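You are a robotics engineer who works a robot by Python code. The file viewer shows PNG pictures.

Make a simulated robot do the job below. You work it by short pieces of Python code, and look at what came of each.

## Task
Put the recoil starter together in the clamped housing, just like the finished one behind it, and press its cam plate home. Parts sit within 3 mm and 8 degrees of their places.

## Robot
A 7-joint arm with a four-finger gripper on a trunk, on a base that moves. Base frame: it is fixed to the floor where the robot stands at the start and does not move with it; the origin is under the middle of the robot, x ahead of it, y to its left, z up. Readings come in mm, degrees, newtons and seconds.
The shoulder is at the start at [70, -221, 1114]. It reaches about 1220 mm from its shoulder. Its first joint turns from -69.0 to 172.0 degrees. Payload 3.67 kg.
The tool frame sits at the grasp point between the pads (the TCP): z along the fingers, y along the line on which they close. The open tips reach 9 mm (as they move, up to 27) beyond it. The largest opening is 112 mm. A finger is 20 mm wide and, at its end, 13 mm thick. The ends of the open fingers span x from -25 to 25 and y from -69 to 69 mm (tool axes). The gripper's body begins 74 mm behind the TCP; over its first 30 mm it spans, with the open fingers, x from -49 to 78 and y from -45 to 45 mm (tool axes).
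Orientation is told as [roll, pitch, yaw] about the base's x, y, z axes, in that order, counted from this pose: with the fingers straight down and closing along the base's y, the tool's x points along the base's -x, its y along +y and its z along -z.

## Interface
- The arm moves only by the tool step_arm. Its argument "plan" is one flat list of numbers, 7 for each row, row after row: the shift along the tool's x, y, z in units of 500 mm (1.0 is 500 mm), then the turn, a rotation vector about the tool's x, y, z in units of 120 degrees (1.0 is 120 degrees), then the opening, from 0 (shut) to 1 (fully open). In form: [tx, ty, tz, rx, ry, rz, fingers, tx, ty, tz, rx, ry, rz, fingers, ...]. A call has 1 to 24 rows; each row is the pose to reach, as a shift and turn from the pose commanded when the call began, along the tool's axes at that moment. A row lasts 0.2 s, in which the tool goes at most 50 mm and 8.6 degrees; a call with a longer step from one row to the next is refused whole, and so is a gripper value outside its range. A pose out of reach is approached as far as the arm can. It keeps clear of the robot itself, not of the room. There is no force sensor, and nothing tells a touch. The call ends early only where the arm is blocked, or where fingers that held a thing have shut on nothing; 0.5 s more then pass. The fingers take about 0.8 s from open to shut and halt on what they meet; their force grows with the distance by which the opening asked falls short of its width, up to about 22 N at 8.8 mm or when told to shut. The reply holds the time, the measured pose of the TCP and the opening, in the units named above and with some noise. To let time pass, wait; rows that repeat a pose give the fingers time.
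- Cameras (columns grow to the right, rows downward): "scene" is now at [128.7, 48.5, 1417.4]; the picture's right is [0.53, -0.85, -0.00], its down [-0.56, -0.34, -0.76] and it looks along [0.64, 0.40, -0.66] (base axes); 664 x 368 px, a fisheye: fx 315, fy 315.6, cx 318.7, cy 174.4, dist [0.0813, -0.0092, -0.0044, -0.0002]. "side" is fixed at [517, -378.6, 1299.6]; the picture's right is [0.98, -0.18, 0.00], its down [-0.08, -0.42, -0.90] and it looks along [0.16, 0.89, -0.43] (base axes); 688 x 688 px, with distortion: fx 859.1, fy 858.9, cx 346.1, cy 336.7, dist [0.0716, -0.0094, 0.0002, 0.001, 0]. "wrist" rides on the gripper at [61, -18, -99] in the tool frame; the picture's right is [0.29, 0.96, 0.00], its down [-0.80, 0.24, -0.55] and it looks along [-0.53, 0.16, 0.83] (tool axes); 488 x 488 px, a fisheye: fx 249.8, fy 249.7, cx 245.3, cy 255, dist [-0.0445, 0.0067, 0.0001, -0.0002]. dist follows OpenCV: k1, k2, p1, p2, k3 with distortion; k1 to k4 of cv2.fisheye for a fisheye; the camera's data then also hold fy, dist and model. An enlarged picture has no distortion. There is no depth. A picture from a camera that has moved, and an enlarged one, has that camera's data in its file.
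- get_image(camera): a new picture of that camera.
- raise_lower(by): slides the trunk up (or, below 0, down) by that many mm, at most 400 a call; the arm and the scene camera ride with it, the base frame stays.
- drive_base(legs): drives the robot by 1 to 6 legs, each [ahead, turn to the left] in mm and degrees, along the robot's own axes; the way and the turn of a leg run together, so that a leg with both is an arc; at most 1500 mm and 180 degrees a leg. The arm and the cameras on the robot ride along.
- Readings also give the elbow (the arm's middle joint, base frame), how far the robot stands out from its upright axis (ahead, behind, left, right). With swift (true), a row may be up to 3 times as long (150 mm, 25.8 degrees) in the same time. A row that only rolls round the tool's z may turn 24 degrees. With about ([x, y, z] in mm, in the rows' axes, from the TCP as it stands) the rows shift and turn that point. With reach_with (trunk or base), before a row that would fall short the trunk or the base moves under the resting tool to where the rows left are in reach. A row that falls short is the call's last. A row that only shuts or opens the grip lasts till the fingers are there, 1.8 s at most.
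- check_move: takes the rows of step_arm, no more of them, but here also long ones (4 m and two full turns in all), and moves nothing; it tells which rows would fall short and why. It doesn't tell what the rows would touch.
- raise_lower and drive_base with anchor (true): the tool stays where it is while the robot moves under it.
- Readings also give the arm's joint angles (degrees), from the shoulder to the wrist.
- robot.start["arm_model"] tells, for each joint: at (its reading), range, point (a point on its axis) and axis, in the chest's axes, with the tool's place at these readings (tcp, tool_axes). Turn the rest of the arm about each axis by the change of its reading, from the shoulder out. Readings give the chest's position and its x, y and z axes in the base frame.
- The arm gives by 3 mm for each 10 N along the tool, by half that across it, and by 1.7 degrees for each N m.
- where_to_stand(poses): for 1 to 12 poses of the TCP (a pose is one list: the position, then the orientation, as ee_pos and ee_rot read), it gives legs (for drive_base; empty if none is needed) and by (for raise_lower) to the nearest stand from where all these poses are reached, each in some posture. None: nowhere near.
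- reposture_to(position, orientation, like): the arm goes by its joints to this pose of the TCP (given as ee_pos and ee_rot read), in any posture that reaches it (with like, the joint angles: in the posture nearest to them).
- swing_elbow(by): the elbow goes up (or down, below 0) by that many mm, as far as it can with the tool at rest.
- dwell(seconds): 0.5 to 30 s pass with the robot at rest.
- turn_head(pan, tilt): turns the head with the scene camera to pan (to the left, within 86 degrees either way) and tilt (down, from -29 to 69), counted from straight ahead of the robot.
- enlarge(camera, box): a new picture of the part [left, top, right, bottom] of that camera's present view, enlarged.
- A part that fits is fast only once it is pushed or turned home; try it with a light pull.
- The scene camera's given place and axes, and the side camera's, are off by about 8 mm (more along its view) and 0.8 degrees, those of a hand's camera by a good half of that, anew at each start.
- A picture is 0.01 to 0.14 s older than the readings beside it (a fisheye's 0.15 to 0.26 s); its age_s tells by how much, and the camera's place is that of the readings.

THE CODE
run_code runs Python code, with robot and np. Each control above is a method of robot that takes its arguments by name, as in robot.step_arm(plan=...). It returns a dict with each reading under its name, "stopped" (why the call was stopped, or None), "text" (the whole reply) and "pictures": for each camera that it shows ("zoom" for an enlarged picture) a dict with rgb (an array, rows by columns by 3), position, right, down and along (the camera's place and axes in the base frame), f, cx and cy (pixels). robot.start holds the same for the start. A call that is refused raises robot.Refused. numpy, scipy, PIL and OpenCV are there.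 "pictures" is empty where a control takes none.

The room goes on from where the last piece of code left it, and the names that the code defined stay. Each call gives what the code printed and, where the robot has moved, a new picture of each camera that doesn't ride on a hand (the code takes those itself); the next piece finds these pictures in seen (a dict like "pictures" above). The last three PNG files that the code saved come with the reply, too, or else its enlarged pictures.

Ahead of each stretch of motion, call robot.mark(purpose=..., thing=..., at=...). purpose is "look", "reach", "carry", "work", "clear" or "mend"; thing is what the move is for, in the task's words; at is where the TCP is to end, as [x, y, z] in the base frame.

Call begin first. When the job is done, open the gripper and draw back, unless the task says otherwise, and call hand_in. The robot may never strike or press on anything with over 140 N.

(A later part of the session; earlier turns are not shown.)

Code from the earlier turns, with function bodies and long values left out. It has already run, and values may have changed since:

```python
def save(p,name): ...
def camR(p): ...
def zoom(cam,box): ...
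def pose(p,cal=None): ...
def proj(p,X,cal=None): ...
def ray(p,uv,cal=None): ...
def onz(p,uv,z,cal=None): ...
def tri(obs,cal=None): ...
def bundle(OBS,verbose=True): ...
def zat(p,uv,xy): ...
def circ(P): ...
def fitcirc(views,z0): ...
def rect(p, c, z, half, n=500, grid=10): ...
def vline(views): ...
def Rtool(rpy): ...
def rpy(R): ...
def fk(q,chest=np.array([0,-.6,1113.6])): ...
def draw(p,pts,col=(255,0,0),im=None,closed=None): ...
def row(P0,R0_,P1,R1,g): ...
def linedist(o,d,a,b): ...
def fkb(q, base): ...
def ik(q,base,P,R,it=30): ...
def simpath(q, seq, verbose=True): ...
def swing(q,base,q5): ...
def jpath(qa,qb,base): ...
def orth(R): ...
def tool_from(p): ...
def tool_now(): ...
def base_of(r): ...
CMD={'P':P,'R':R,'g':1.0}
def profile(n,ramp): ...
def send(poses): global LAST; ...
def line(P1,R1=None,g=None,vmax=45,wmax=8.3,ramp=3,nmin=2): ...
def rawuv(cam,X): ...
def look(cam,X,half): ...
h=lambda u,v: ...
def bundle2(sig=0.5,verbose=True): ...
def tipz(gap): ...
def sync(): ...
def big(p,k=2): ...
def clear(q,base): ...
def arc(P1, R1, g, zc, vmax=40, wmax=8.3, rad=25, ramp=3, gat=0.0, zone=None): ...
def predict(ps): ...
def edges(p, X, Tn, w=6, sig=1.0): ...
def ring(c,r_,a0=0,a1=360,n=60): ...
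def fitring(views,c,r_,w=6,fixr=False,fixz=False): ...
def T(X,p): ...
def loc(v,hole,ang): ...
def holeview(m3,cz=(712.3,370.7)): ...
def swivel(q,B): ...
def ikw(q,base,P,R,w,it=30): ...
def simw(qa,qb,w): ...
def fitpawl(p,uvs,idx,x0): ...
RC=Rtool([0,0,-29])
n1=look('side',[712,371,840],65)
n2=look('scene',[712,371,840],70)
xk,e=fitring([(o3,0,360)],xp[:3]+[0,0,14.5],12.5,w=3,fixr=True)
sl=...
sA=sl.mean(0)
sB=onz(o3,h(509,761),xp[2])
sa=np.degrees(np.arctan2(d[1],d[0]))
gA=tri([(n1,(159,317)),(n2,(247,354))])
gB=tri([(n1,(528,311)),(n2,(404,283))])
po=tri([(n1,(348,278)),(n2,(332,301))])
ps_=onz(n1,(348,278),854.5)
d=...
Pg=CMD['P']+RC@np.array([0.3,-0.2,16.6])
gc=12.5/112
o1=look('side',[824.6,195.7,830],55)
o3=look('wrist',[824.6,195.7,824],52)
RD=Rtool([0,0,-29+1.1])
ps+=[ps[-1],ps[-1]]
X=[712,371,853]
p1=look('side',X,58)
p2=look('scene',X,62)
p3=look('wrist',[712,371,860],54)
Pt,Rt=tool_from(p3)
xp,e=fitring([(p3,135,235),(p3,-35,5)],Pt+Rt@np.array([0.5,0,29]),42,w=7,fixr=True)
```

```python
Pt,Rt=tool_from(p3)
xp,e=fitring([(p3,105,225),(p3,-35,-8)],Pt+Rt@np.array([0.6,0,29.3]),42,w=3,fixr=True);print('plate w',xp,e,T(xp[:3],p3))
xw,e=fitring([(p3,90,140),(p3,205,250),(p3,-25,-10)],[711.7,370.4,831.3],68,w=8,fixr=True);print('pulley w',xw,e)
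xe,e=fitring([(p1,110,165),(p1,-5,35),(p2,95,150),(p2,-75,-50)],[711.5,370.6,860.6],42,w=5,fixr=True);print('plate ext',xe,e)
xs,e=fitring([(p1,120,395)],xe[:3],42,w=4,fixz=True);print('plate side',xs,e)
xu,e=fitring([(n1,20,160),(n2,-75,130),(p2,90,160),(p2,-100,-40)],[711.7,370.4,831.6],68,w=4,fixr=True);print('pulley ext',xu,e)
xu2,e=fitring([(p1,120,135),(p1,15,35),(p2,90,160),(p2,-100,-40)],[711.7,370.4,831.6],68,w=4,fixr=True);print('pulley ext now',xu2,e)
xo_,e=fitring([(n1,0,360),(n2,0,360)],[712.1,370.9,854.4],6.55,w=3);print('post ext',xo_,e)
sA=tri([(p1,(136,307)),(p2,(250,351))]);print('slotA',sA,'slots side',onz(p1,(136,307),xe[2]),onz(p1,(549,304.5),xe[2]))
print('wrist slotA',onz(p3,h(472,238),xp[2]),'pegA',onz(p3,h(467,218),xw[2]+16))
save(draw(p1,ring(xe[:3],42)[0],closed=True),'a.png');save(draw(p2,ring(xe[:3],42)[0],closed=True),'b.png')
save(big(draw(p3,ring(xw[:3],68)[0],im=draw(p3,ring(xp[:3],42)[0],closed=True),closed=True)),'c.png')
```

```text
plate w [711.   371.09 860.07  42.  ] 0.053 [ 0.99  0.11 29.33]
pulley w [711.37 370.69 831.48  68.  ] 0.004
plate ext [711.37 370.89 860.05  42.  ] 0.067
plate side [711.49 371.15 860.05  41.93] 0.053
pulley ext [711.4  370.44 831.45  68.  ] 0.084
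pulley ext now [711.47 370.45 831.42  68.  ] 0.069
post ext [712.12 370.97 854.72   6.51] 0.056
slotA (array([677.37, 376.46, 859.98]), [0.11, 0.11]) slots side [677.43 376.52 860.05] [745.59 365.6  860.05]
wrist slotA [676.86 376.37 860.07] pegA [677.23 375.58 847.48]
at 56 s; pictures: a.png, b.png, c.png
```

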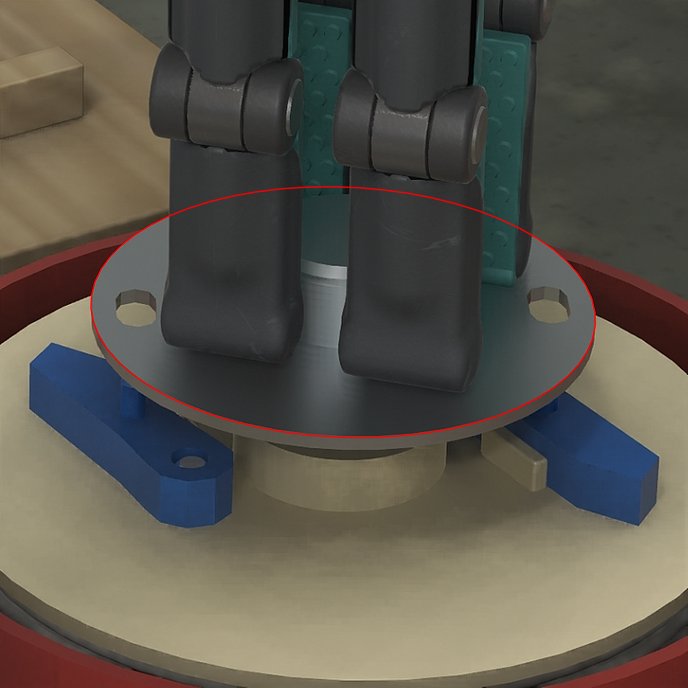

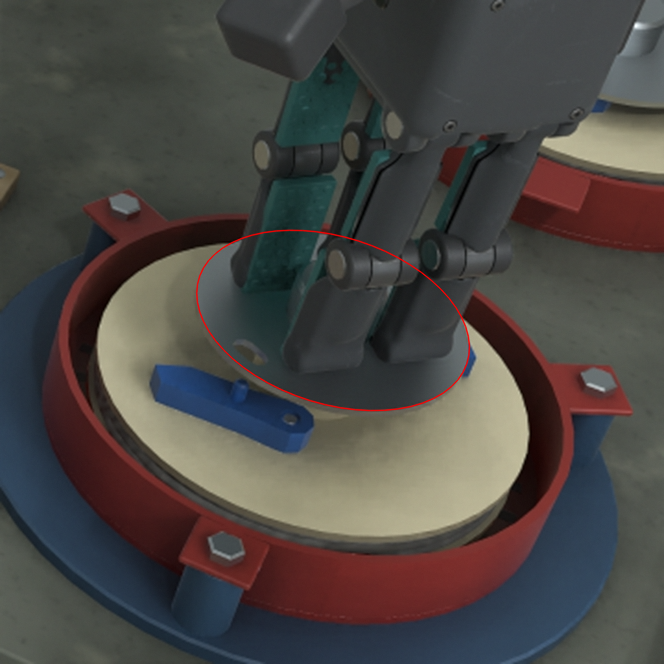

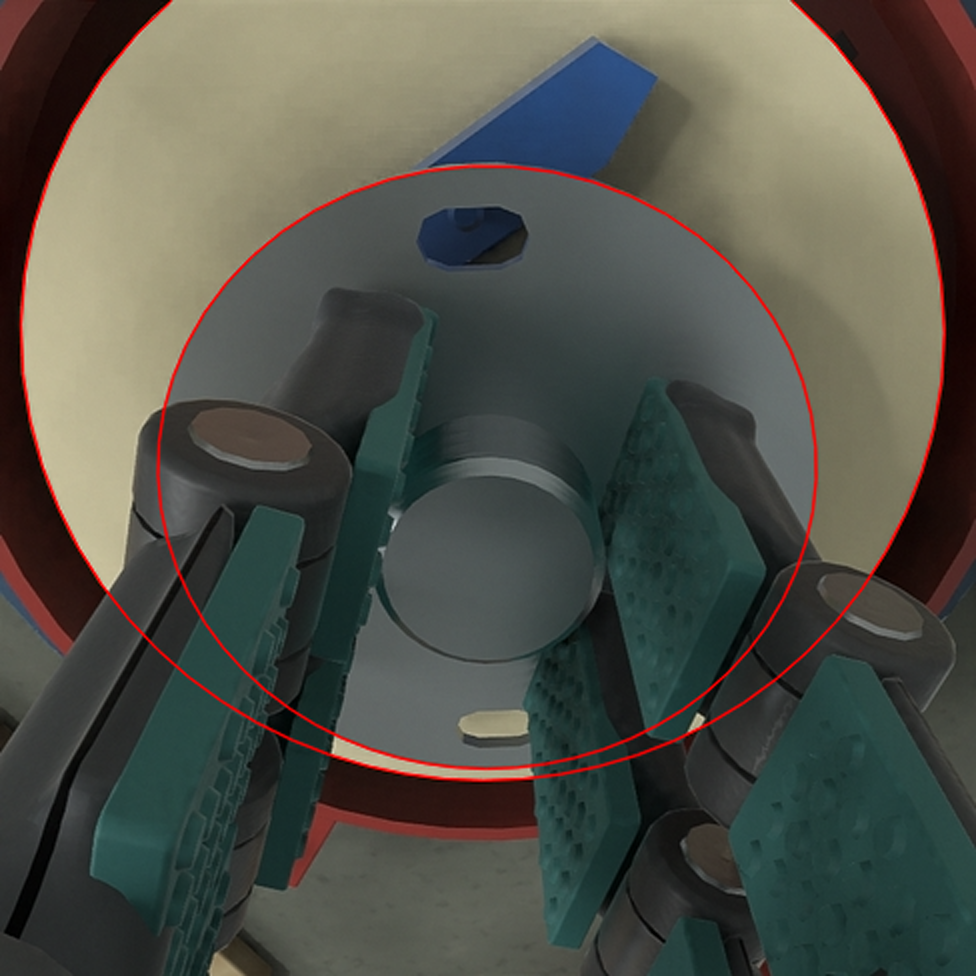

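```python
RD=Rtool([-0.25,0.1,-27.5]);Pn=CMD['P']+[0.7,0.05,0]
ps=[(Pn-[0,0,dz],RD,gc) for dz in (0.6,2,4,6.5,9,11.5,14,15.5,16,16)]
r=send(ps)
def platecheck(z0):
    X=[712,371,845]
    p1=look('side',X,58);p2=look('scene',X,62);p3=look('wrist',X,54)
    Pt,Rt=tool_from(p3)
    xp,e=fitring([(p3,105,225),(p3,-35,-8)],Pt+Rt@np.array([0.9,0,28.7]),42,w=4,fixr=True);print('plate w',xp,e,T(xp[:3],p3))
    xw,e=fitring([(p3,90,140),(p3,205,250),(p3,-25,-10)],[711.7,370.4,831.3],68,w=8,fixr=True);print('pulley w',xw,e,'height',xp[2]-xw[2])
    xe,e=fitring([(p1,110,165),(p1,-5,35),(p2,95,150),(p2,-75,-50)],[712,370.9,831.5+xp[2]-xw[2]],42,w=6,fixr=True);print('plate ext',xe,e,'height',xe[2]-831.45)
    save(p1,'a.png');save(p2,'b.png');save(big(p3),'c.png');return p1,p2,p3
q1_,q2_,q3_=platecheck(845)
```

```text
t 58.1 cmd [712.7  370.45 874.  ] [ -0.25   0.1  -27.5 ] | cam [712.84 370.99 874.24] [ -0.01  -0.04 -27.65] | read [712.0, 370.5, 874.8] [-0.2, 0.0, -27.6] gap 26.2
  q [129.2, -11.3, 21.6, 84.6, -13.9, -45.5, 81.4] elbow [489.9, 79.1, 1412.3] chest z 1113.8 clr 184
plate w [712.14 371.44 844.74  42.  ] 0.067 [ 0.86  0.07 29.5 ]
pulley w [711.74 371.11 830.6   68.  ] 0.054 height 14.145036296101466
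plate ext [712.03 370.99 845.13  42.  ] 0.075 height 13.68333742798336
at 58 s; pictures: scene, side, a.png, b.png, c.png
```

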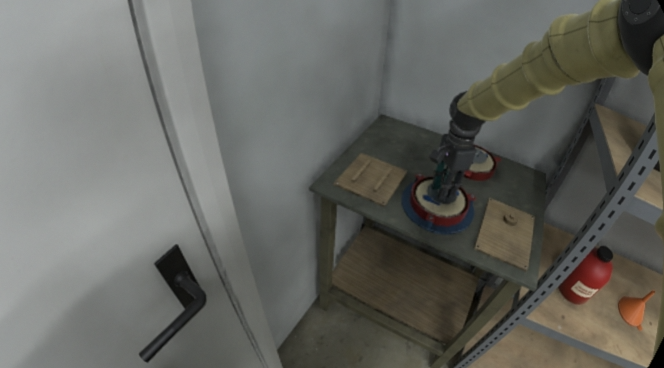

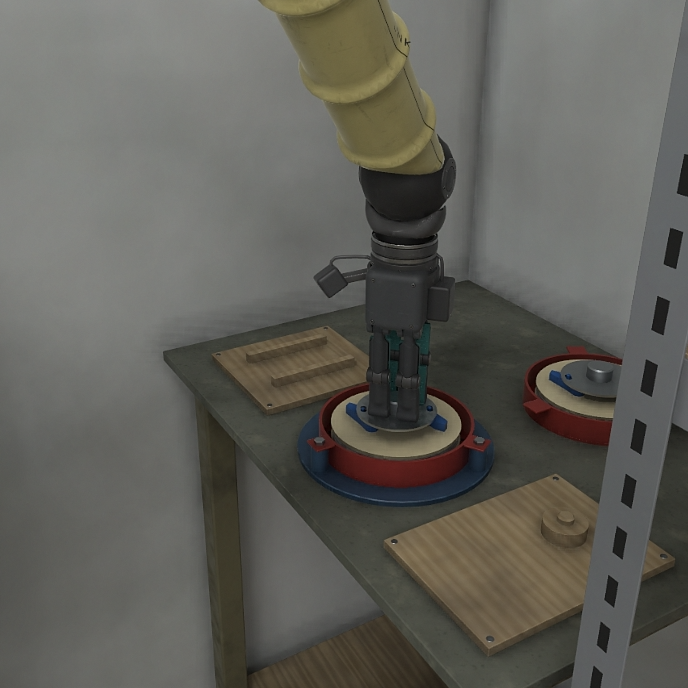

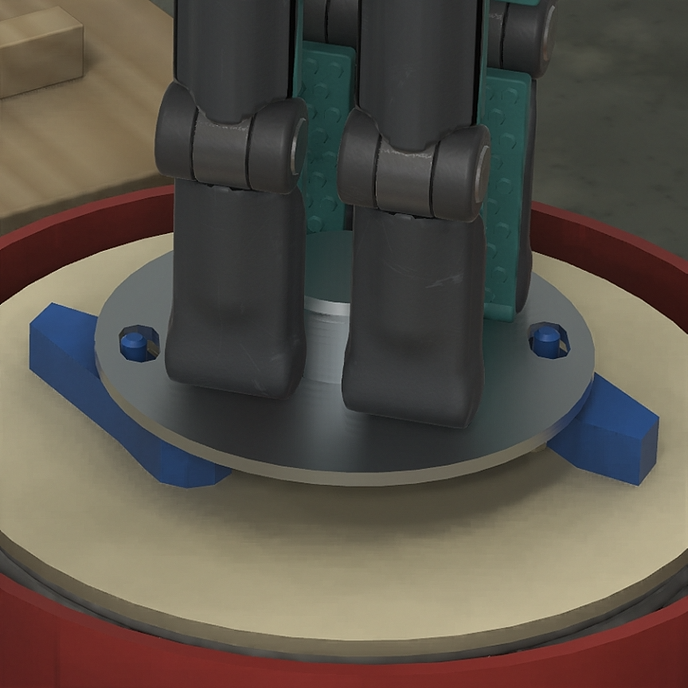

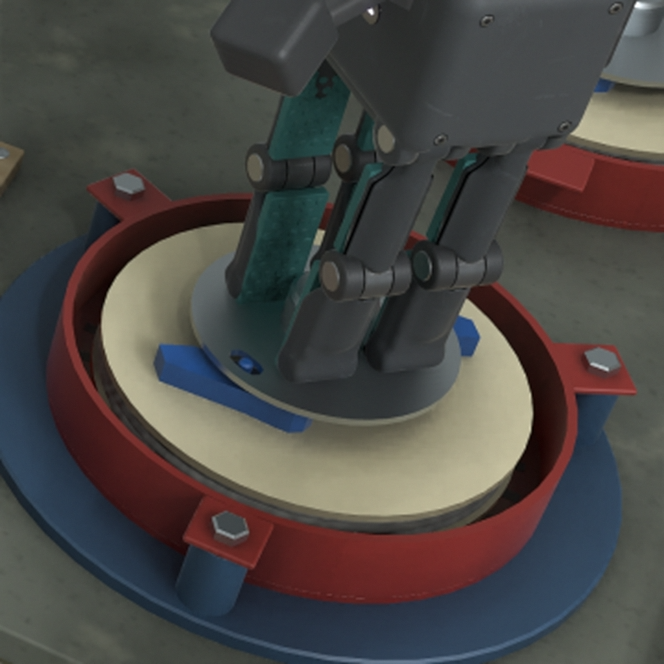

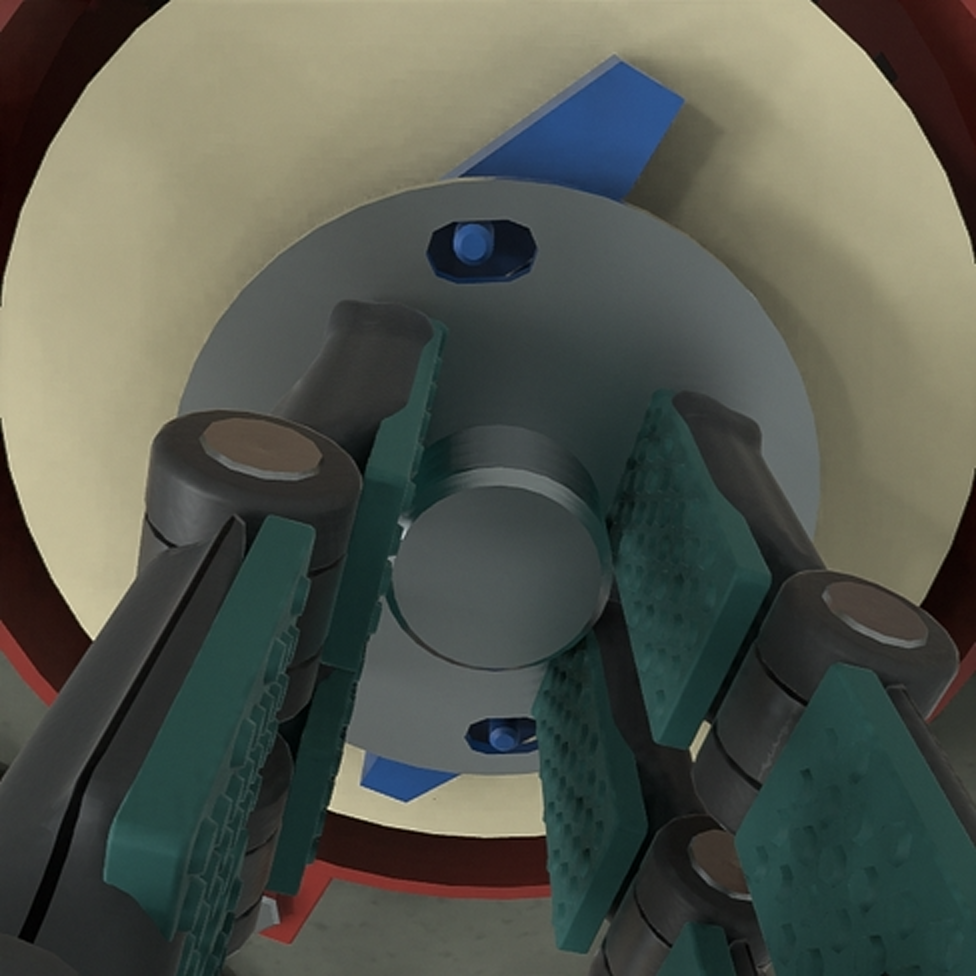

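```python
robot.mark(purpose='work',thing='press the cam plate home',at=[712.7,370.5,872.5])
Ps=CMD['P'].copy()
ps=[(Ps-[0,0,dz],RD,gc) for dz in (1.5,4,6.5,9,11.5,13,13,13)]
r=send(ps)
q1_,q2_,q3_=platecheck(844)
```

```text
t 59.8 cmd [712.7  370.45 861.  ] [ -0.25   0.1  -27.5 ] | cam [711.75 369.19 871.8 ] [  0.04  -0.08 -27.6 ] | read [712.2, 368.2, 872.9] [0.0, 0.0, -27.5] gap 26.2
  q [128.9, -11.4, 21.5, 84.4, -13.8, -45.3, 81.2] elbow [489.2, 82.0, 1404.9] chest z 1113.3 clr 185
plate w [711.29 369.63 842.7   42.  ] 0.045 [ 0.65  0.16 29.1 ]
pulley w [710.96 369.4  829.86  68.  ] 0.051 height 12.837195132687043
plate ext [711.97 370.75 844.09  42.  ] 0.076 height 12.635711297479588
at 60 s; pictures: scene, side, a.png, b.png, c.png
```

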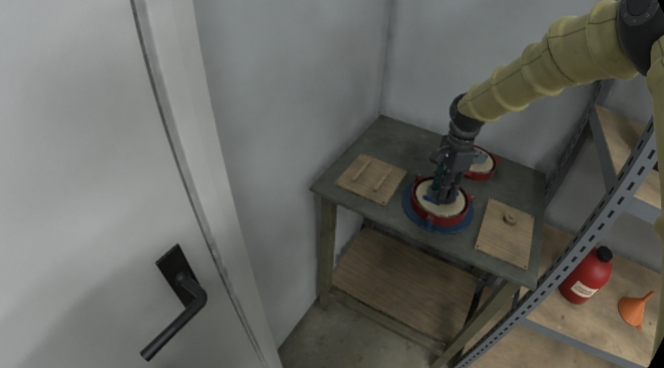

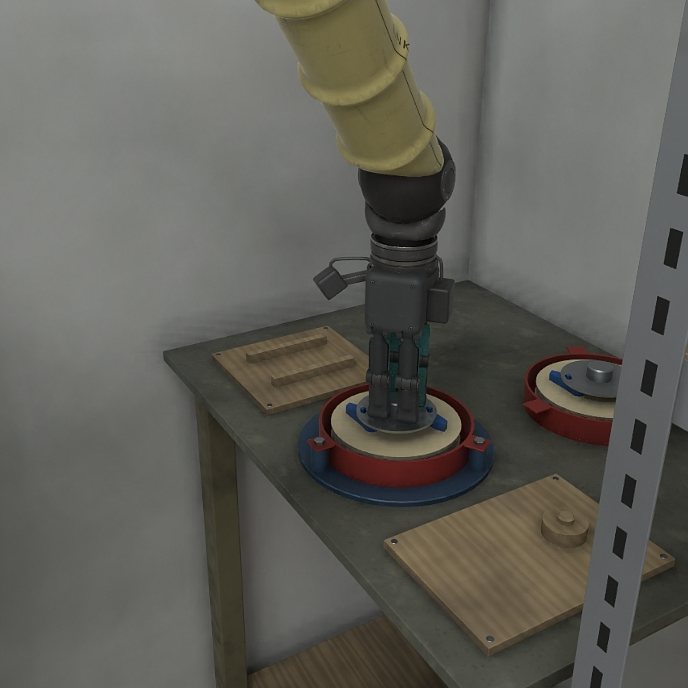

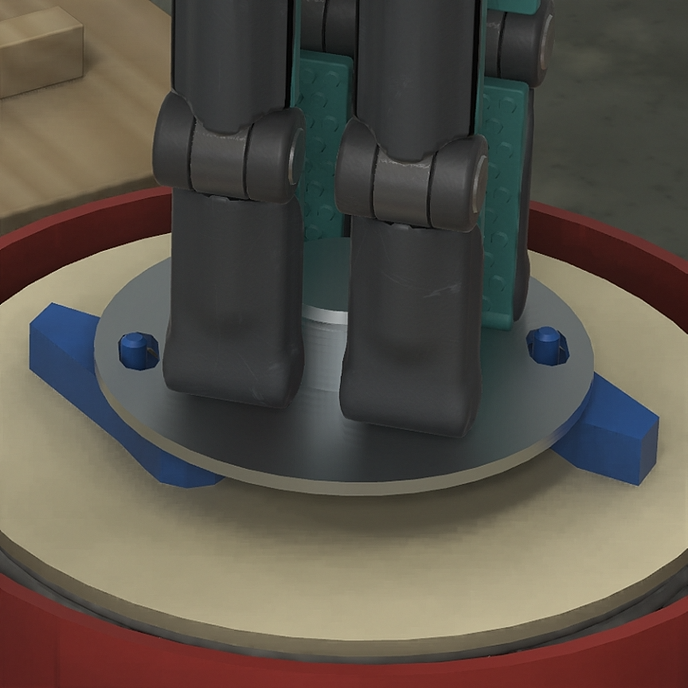

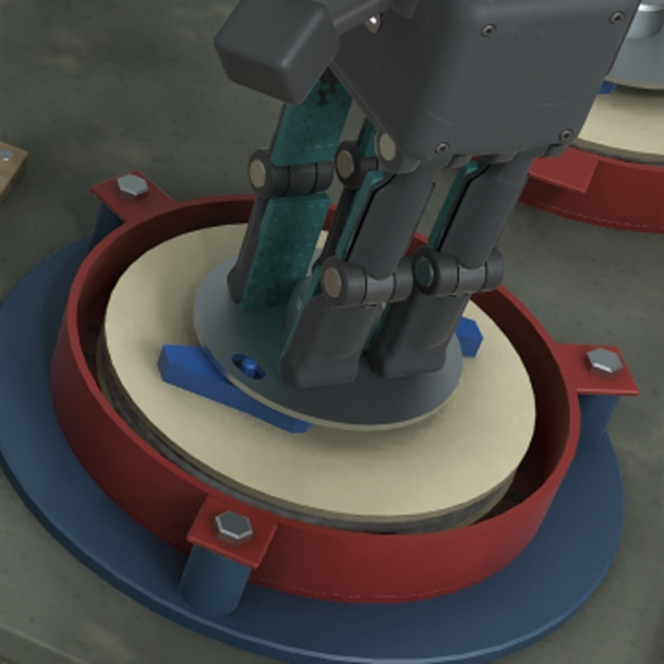

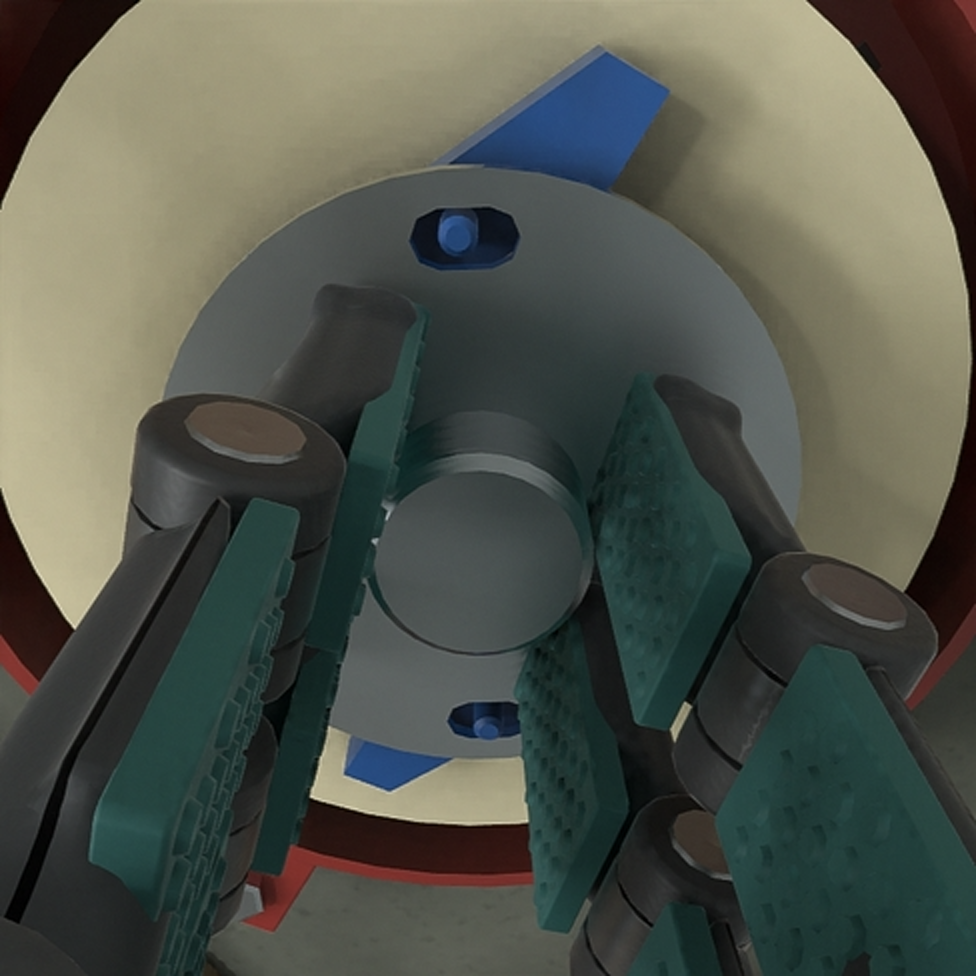

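```python
robot.mark(purpose='work',thing='light pull on the cam plate to check that it holds',at=[712.7,370.5,873.])
ps=[(np.r_[Ps[:2],z],RD,gc) for z in (864,868.5,872,874,875.4,875.4,875.4)]
r=send(ps)
q1p,q2p,q3p=platecheck(844)
print(fkb(r['joint angles'],base_of(r))[0])
```

```text
t 61.3 cmd [712.7  370.45 875.4 ] [ -0.25   0.1  -27.5 ] | cam [711.69 369.25 871.78] [ -0.05  -0.09 -27.59] | read [712.2, 368.2, 872.9] [-0.1, 0.0, -27.5] gap 26.2
  q [129.0, -10.9, 22.1, 84.7, -14.9, -45.3, 82.0] elbow [491.6, 78.3, 1408.0] chest z 1114.4 clr 180
plate w [711.22 369.66 842.64  42.  ] 0.002 [ 0.65  0.17 29.13]
pulley w [710.88 369.43 829.82  68.  ] 0.047 height 12.819667315766537
plate ext [711.95 370.65 844.16  42.  ] 0.073 height 12.713258733959265
[712.59 370.75 873.4 ]
at 61 s; pictures: scene, side, a.png, b.png, c.png
```

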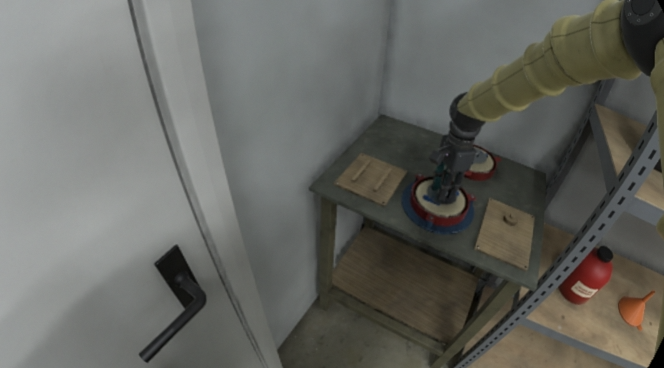

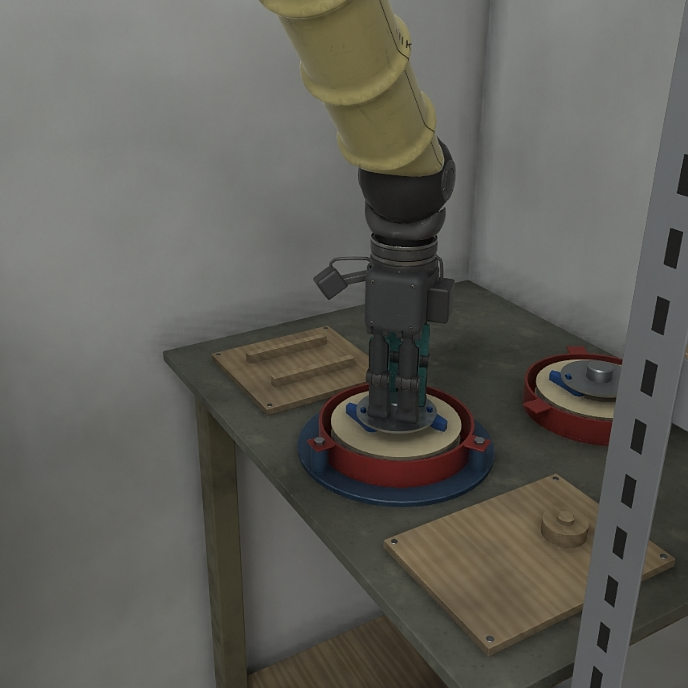

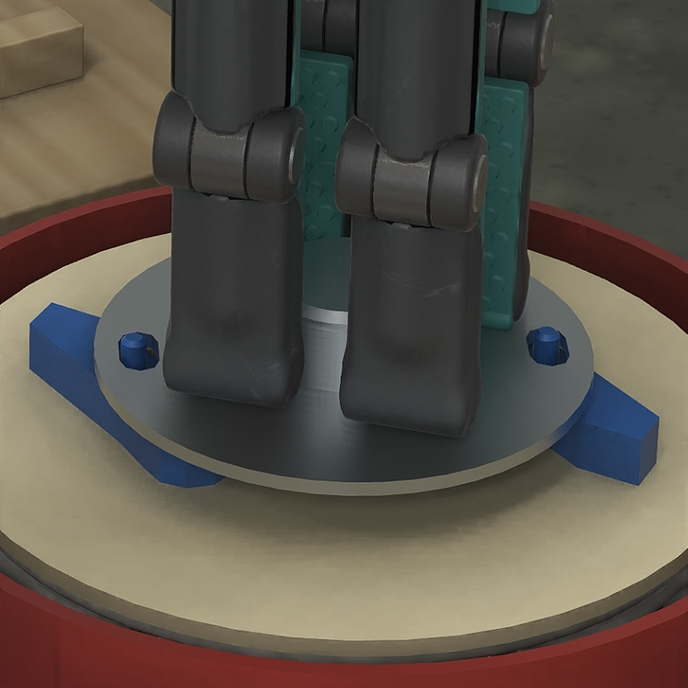

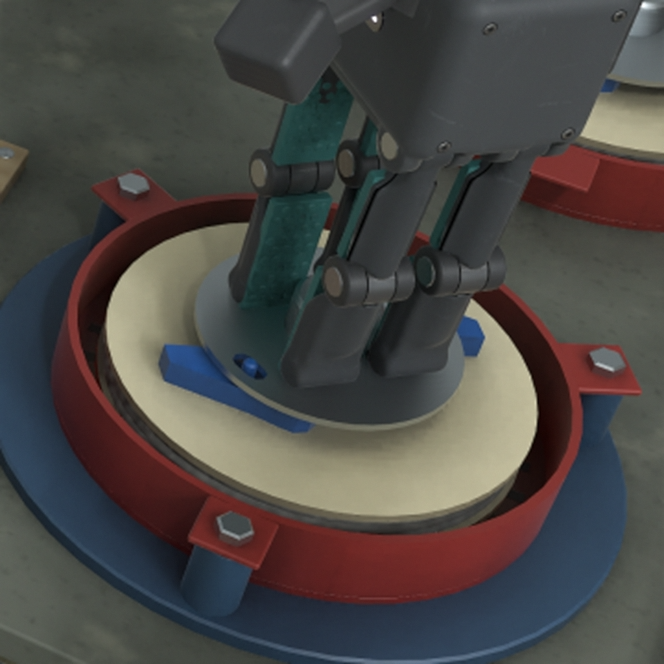

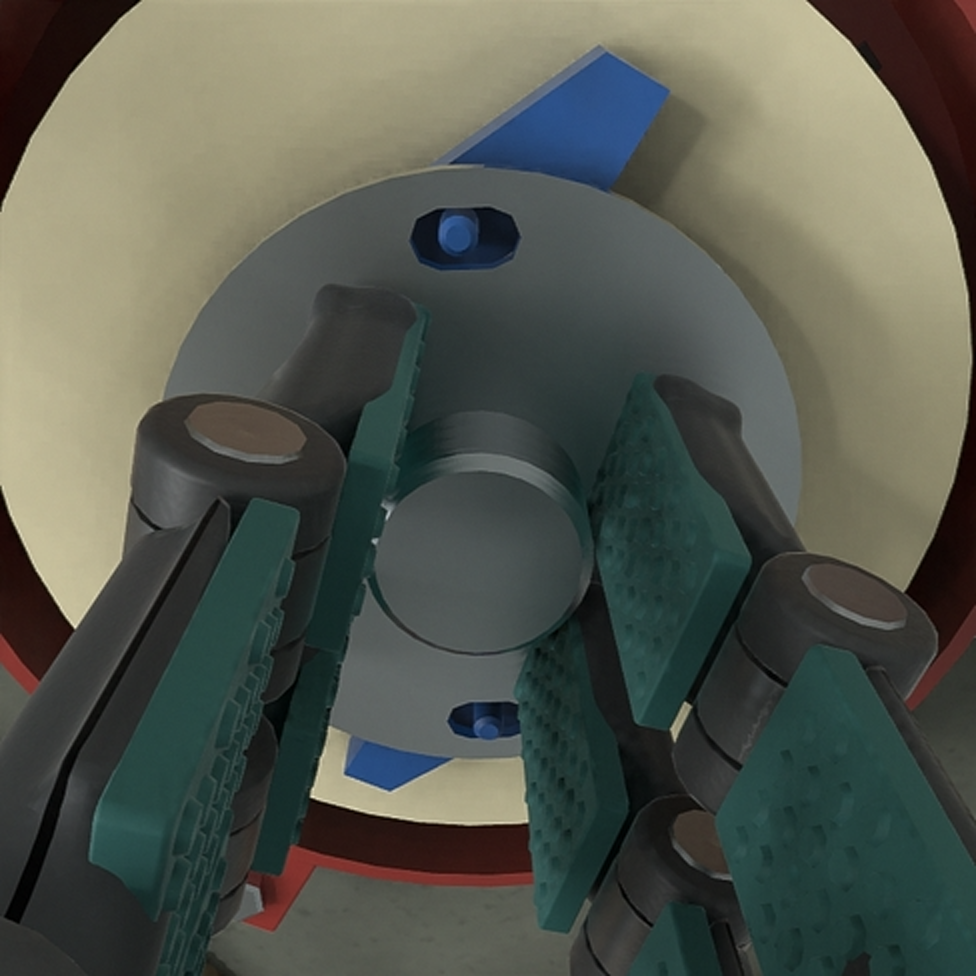

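```python
Pend=np.array([665,353,1010.])
robot.mark(purpose='clear',thing='finished recoil starter',at=[float(v) for v in Pend])
P0=CMD['P'].copy()
r=send([(P0,RD,40/112)])
rel=look('side',[712,371,845],58)
ps=[(p,r_,(1.0 if p[2]>905 else 40/112)) for p,r_,g in arc(Pend,RD,1.0,1010,vmax=35,rad=40,ramp=2.5)];ps+=[ps[-1]]
q,c=predict(ps);r=send(ps)
e1=look('side',[712,371,835],100);e2_=look('scene',[810,385,835],150);e3=look('wrist',[712,371,835],85)
print('plate',fitring([(e1,20,160),(e2_,-60,100),(e3,0,360)],[712,370.8,844.15],42,w=3,fixr=True),'pulley',fitring([(e1,15,45),(e1,120,165),(e2_,80,130),(e2_,-80,-40)],[711.4,370.4,831.45],68,w=3,fixr=True))
save(np.hstack([e1['rgb'],rel['rgb']]),'a.png');save(e2_,'b.png');save(rect(e3,(712,371),842,95,n=760,grid=0),'c.png')
```

```text
t 61.9 cmd [712.7  370.45 875.4 ] [ -0.25   0.1  -27.5 ] | cam [714.56 370.3  875.25] [ -0.04  -0.06 -27.58] | read [713.2, 370.0, 875.2] [-0.1, 0.0, -27.5] gap 40.1
  q [129.0, -10.9, 22.1, 84.5, -14.9, -45.5, 82.0] elbow [495.6, 79.0, 1407.1] chest z 1114.5 clr 180
pred q [142.  -8.  26.  91. -13. -52.  83.] clr [180, 182, 185, 188, 193, 207, 215, 218, 218] err 0.0
t 64.1 cmd [ 665.  353. 1010.] [ -0.25   0.1  -27.5 ] | cam [ 664.43  352.95 1008.07] [ -0.23   0.05 -27.63] | read [665.5, 352.8, 1010.3] [-0.2, 0.0, -27.5] gap 112.0
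  q [142.3, -8.5, 26.0, 91.1, -12.0, -52.3, 82.3] elbow [427.1, 30.4, 1498.9] chest z 1114.1 clr 220
plate (array([711.04, 369.93, 844.7 ,  42.  ]), 0.267) pulley (array([711.44, 370.05, 831.67,  68.  ]), 0.096)
at 64 s; pictures: scene, side, a.png, b.png, c.png
```

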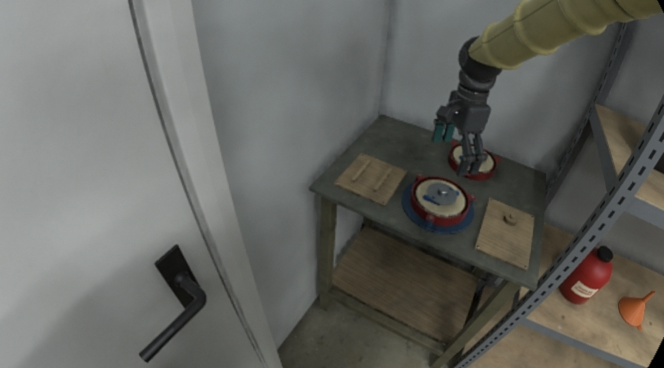

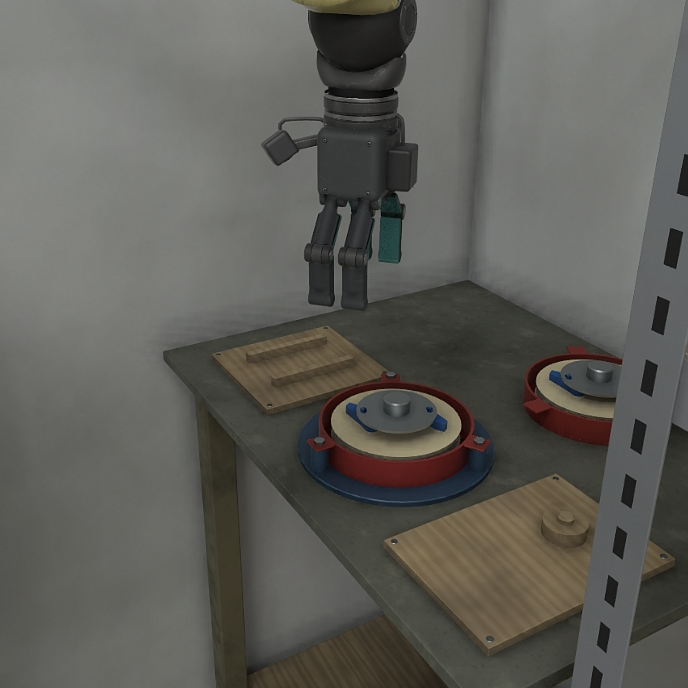

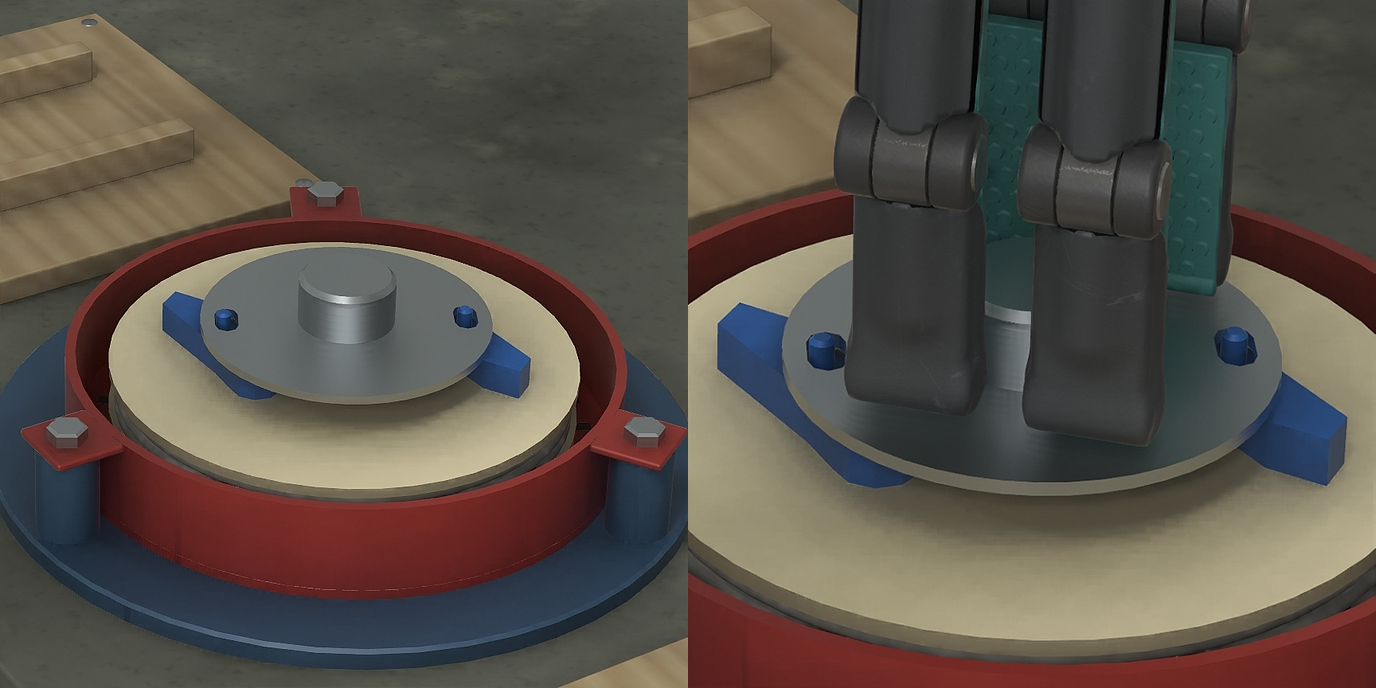

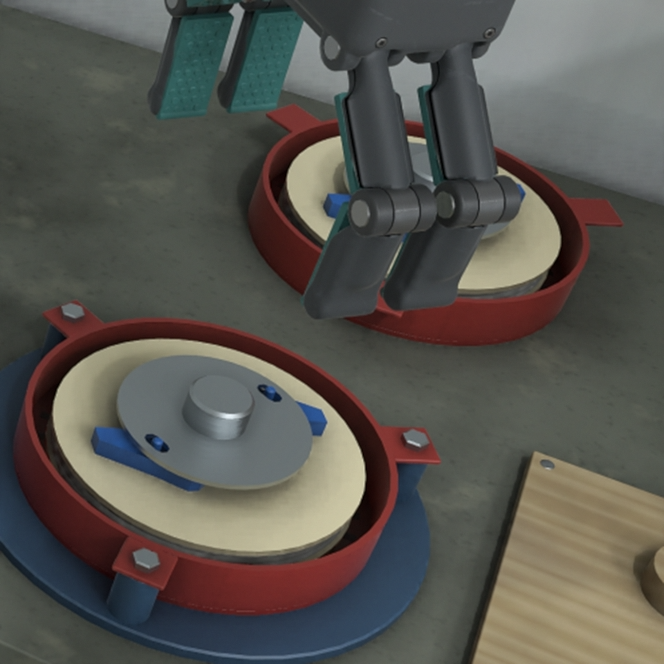

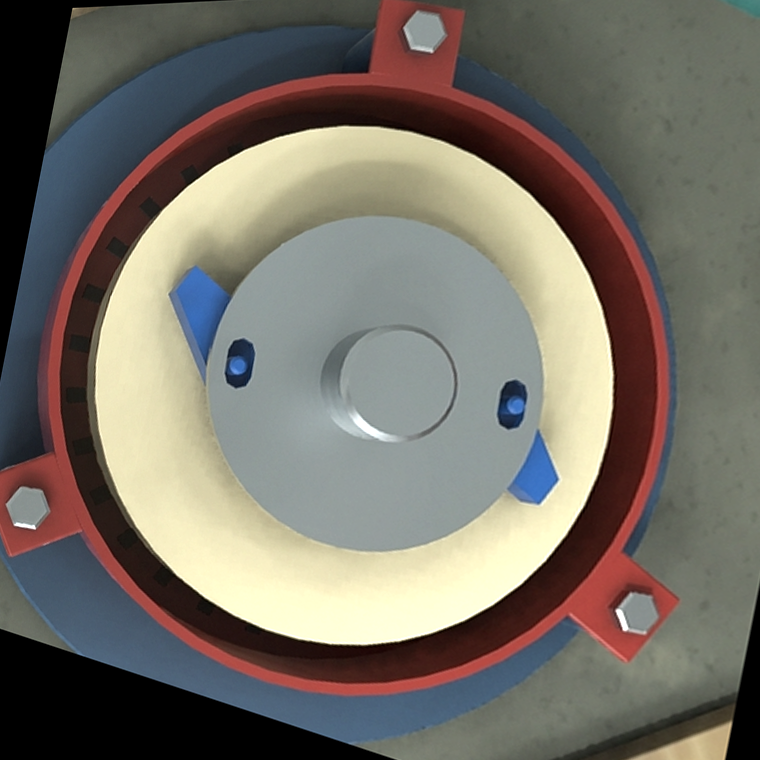

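Request:
hand_in()

```text
Handed in.
```

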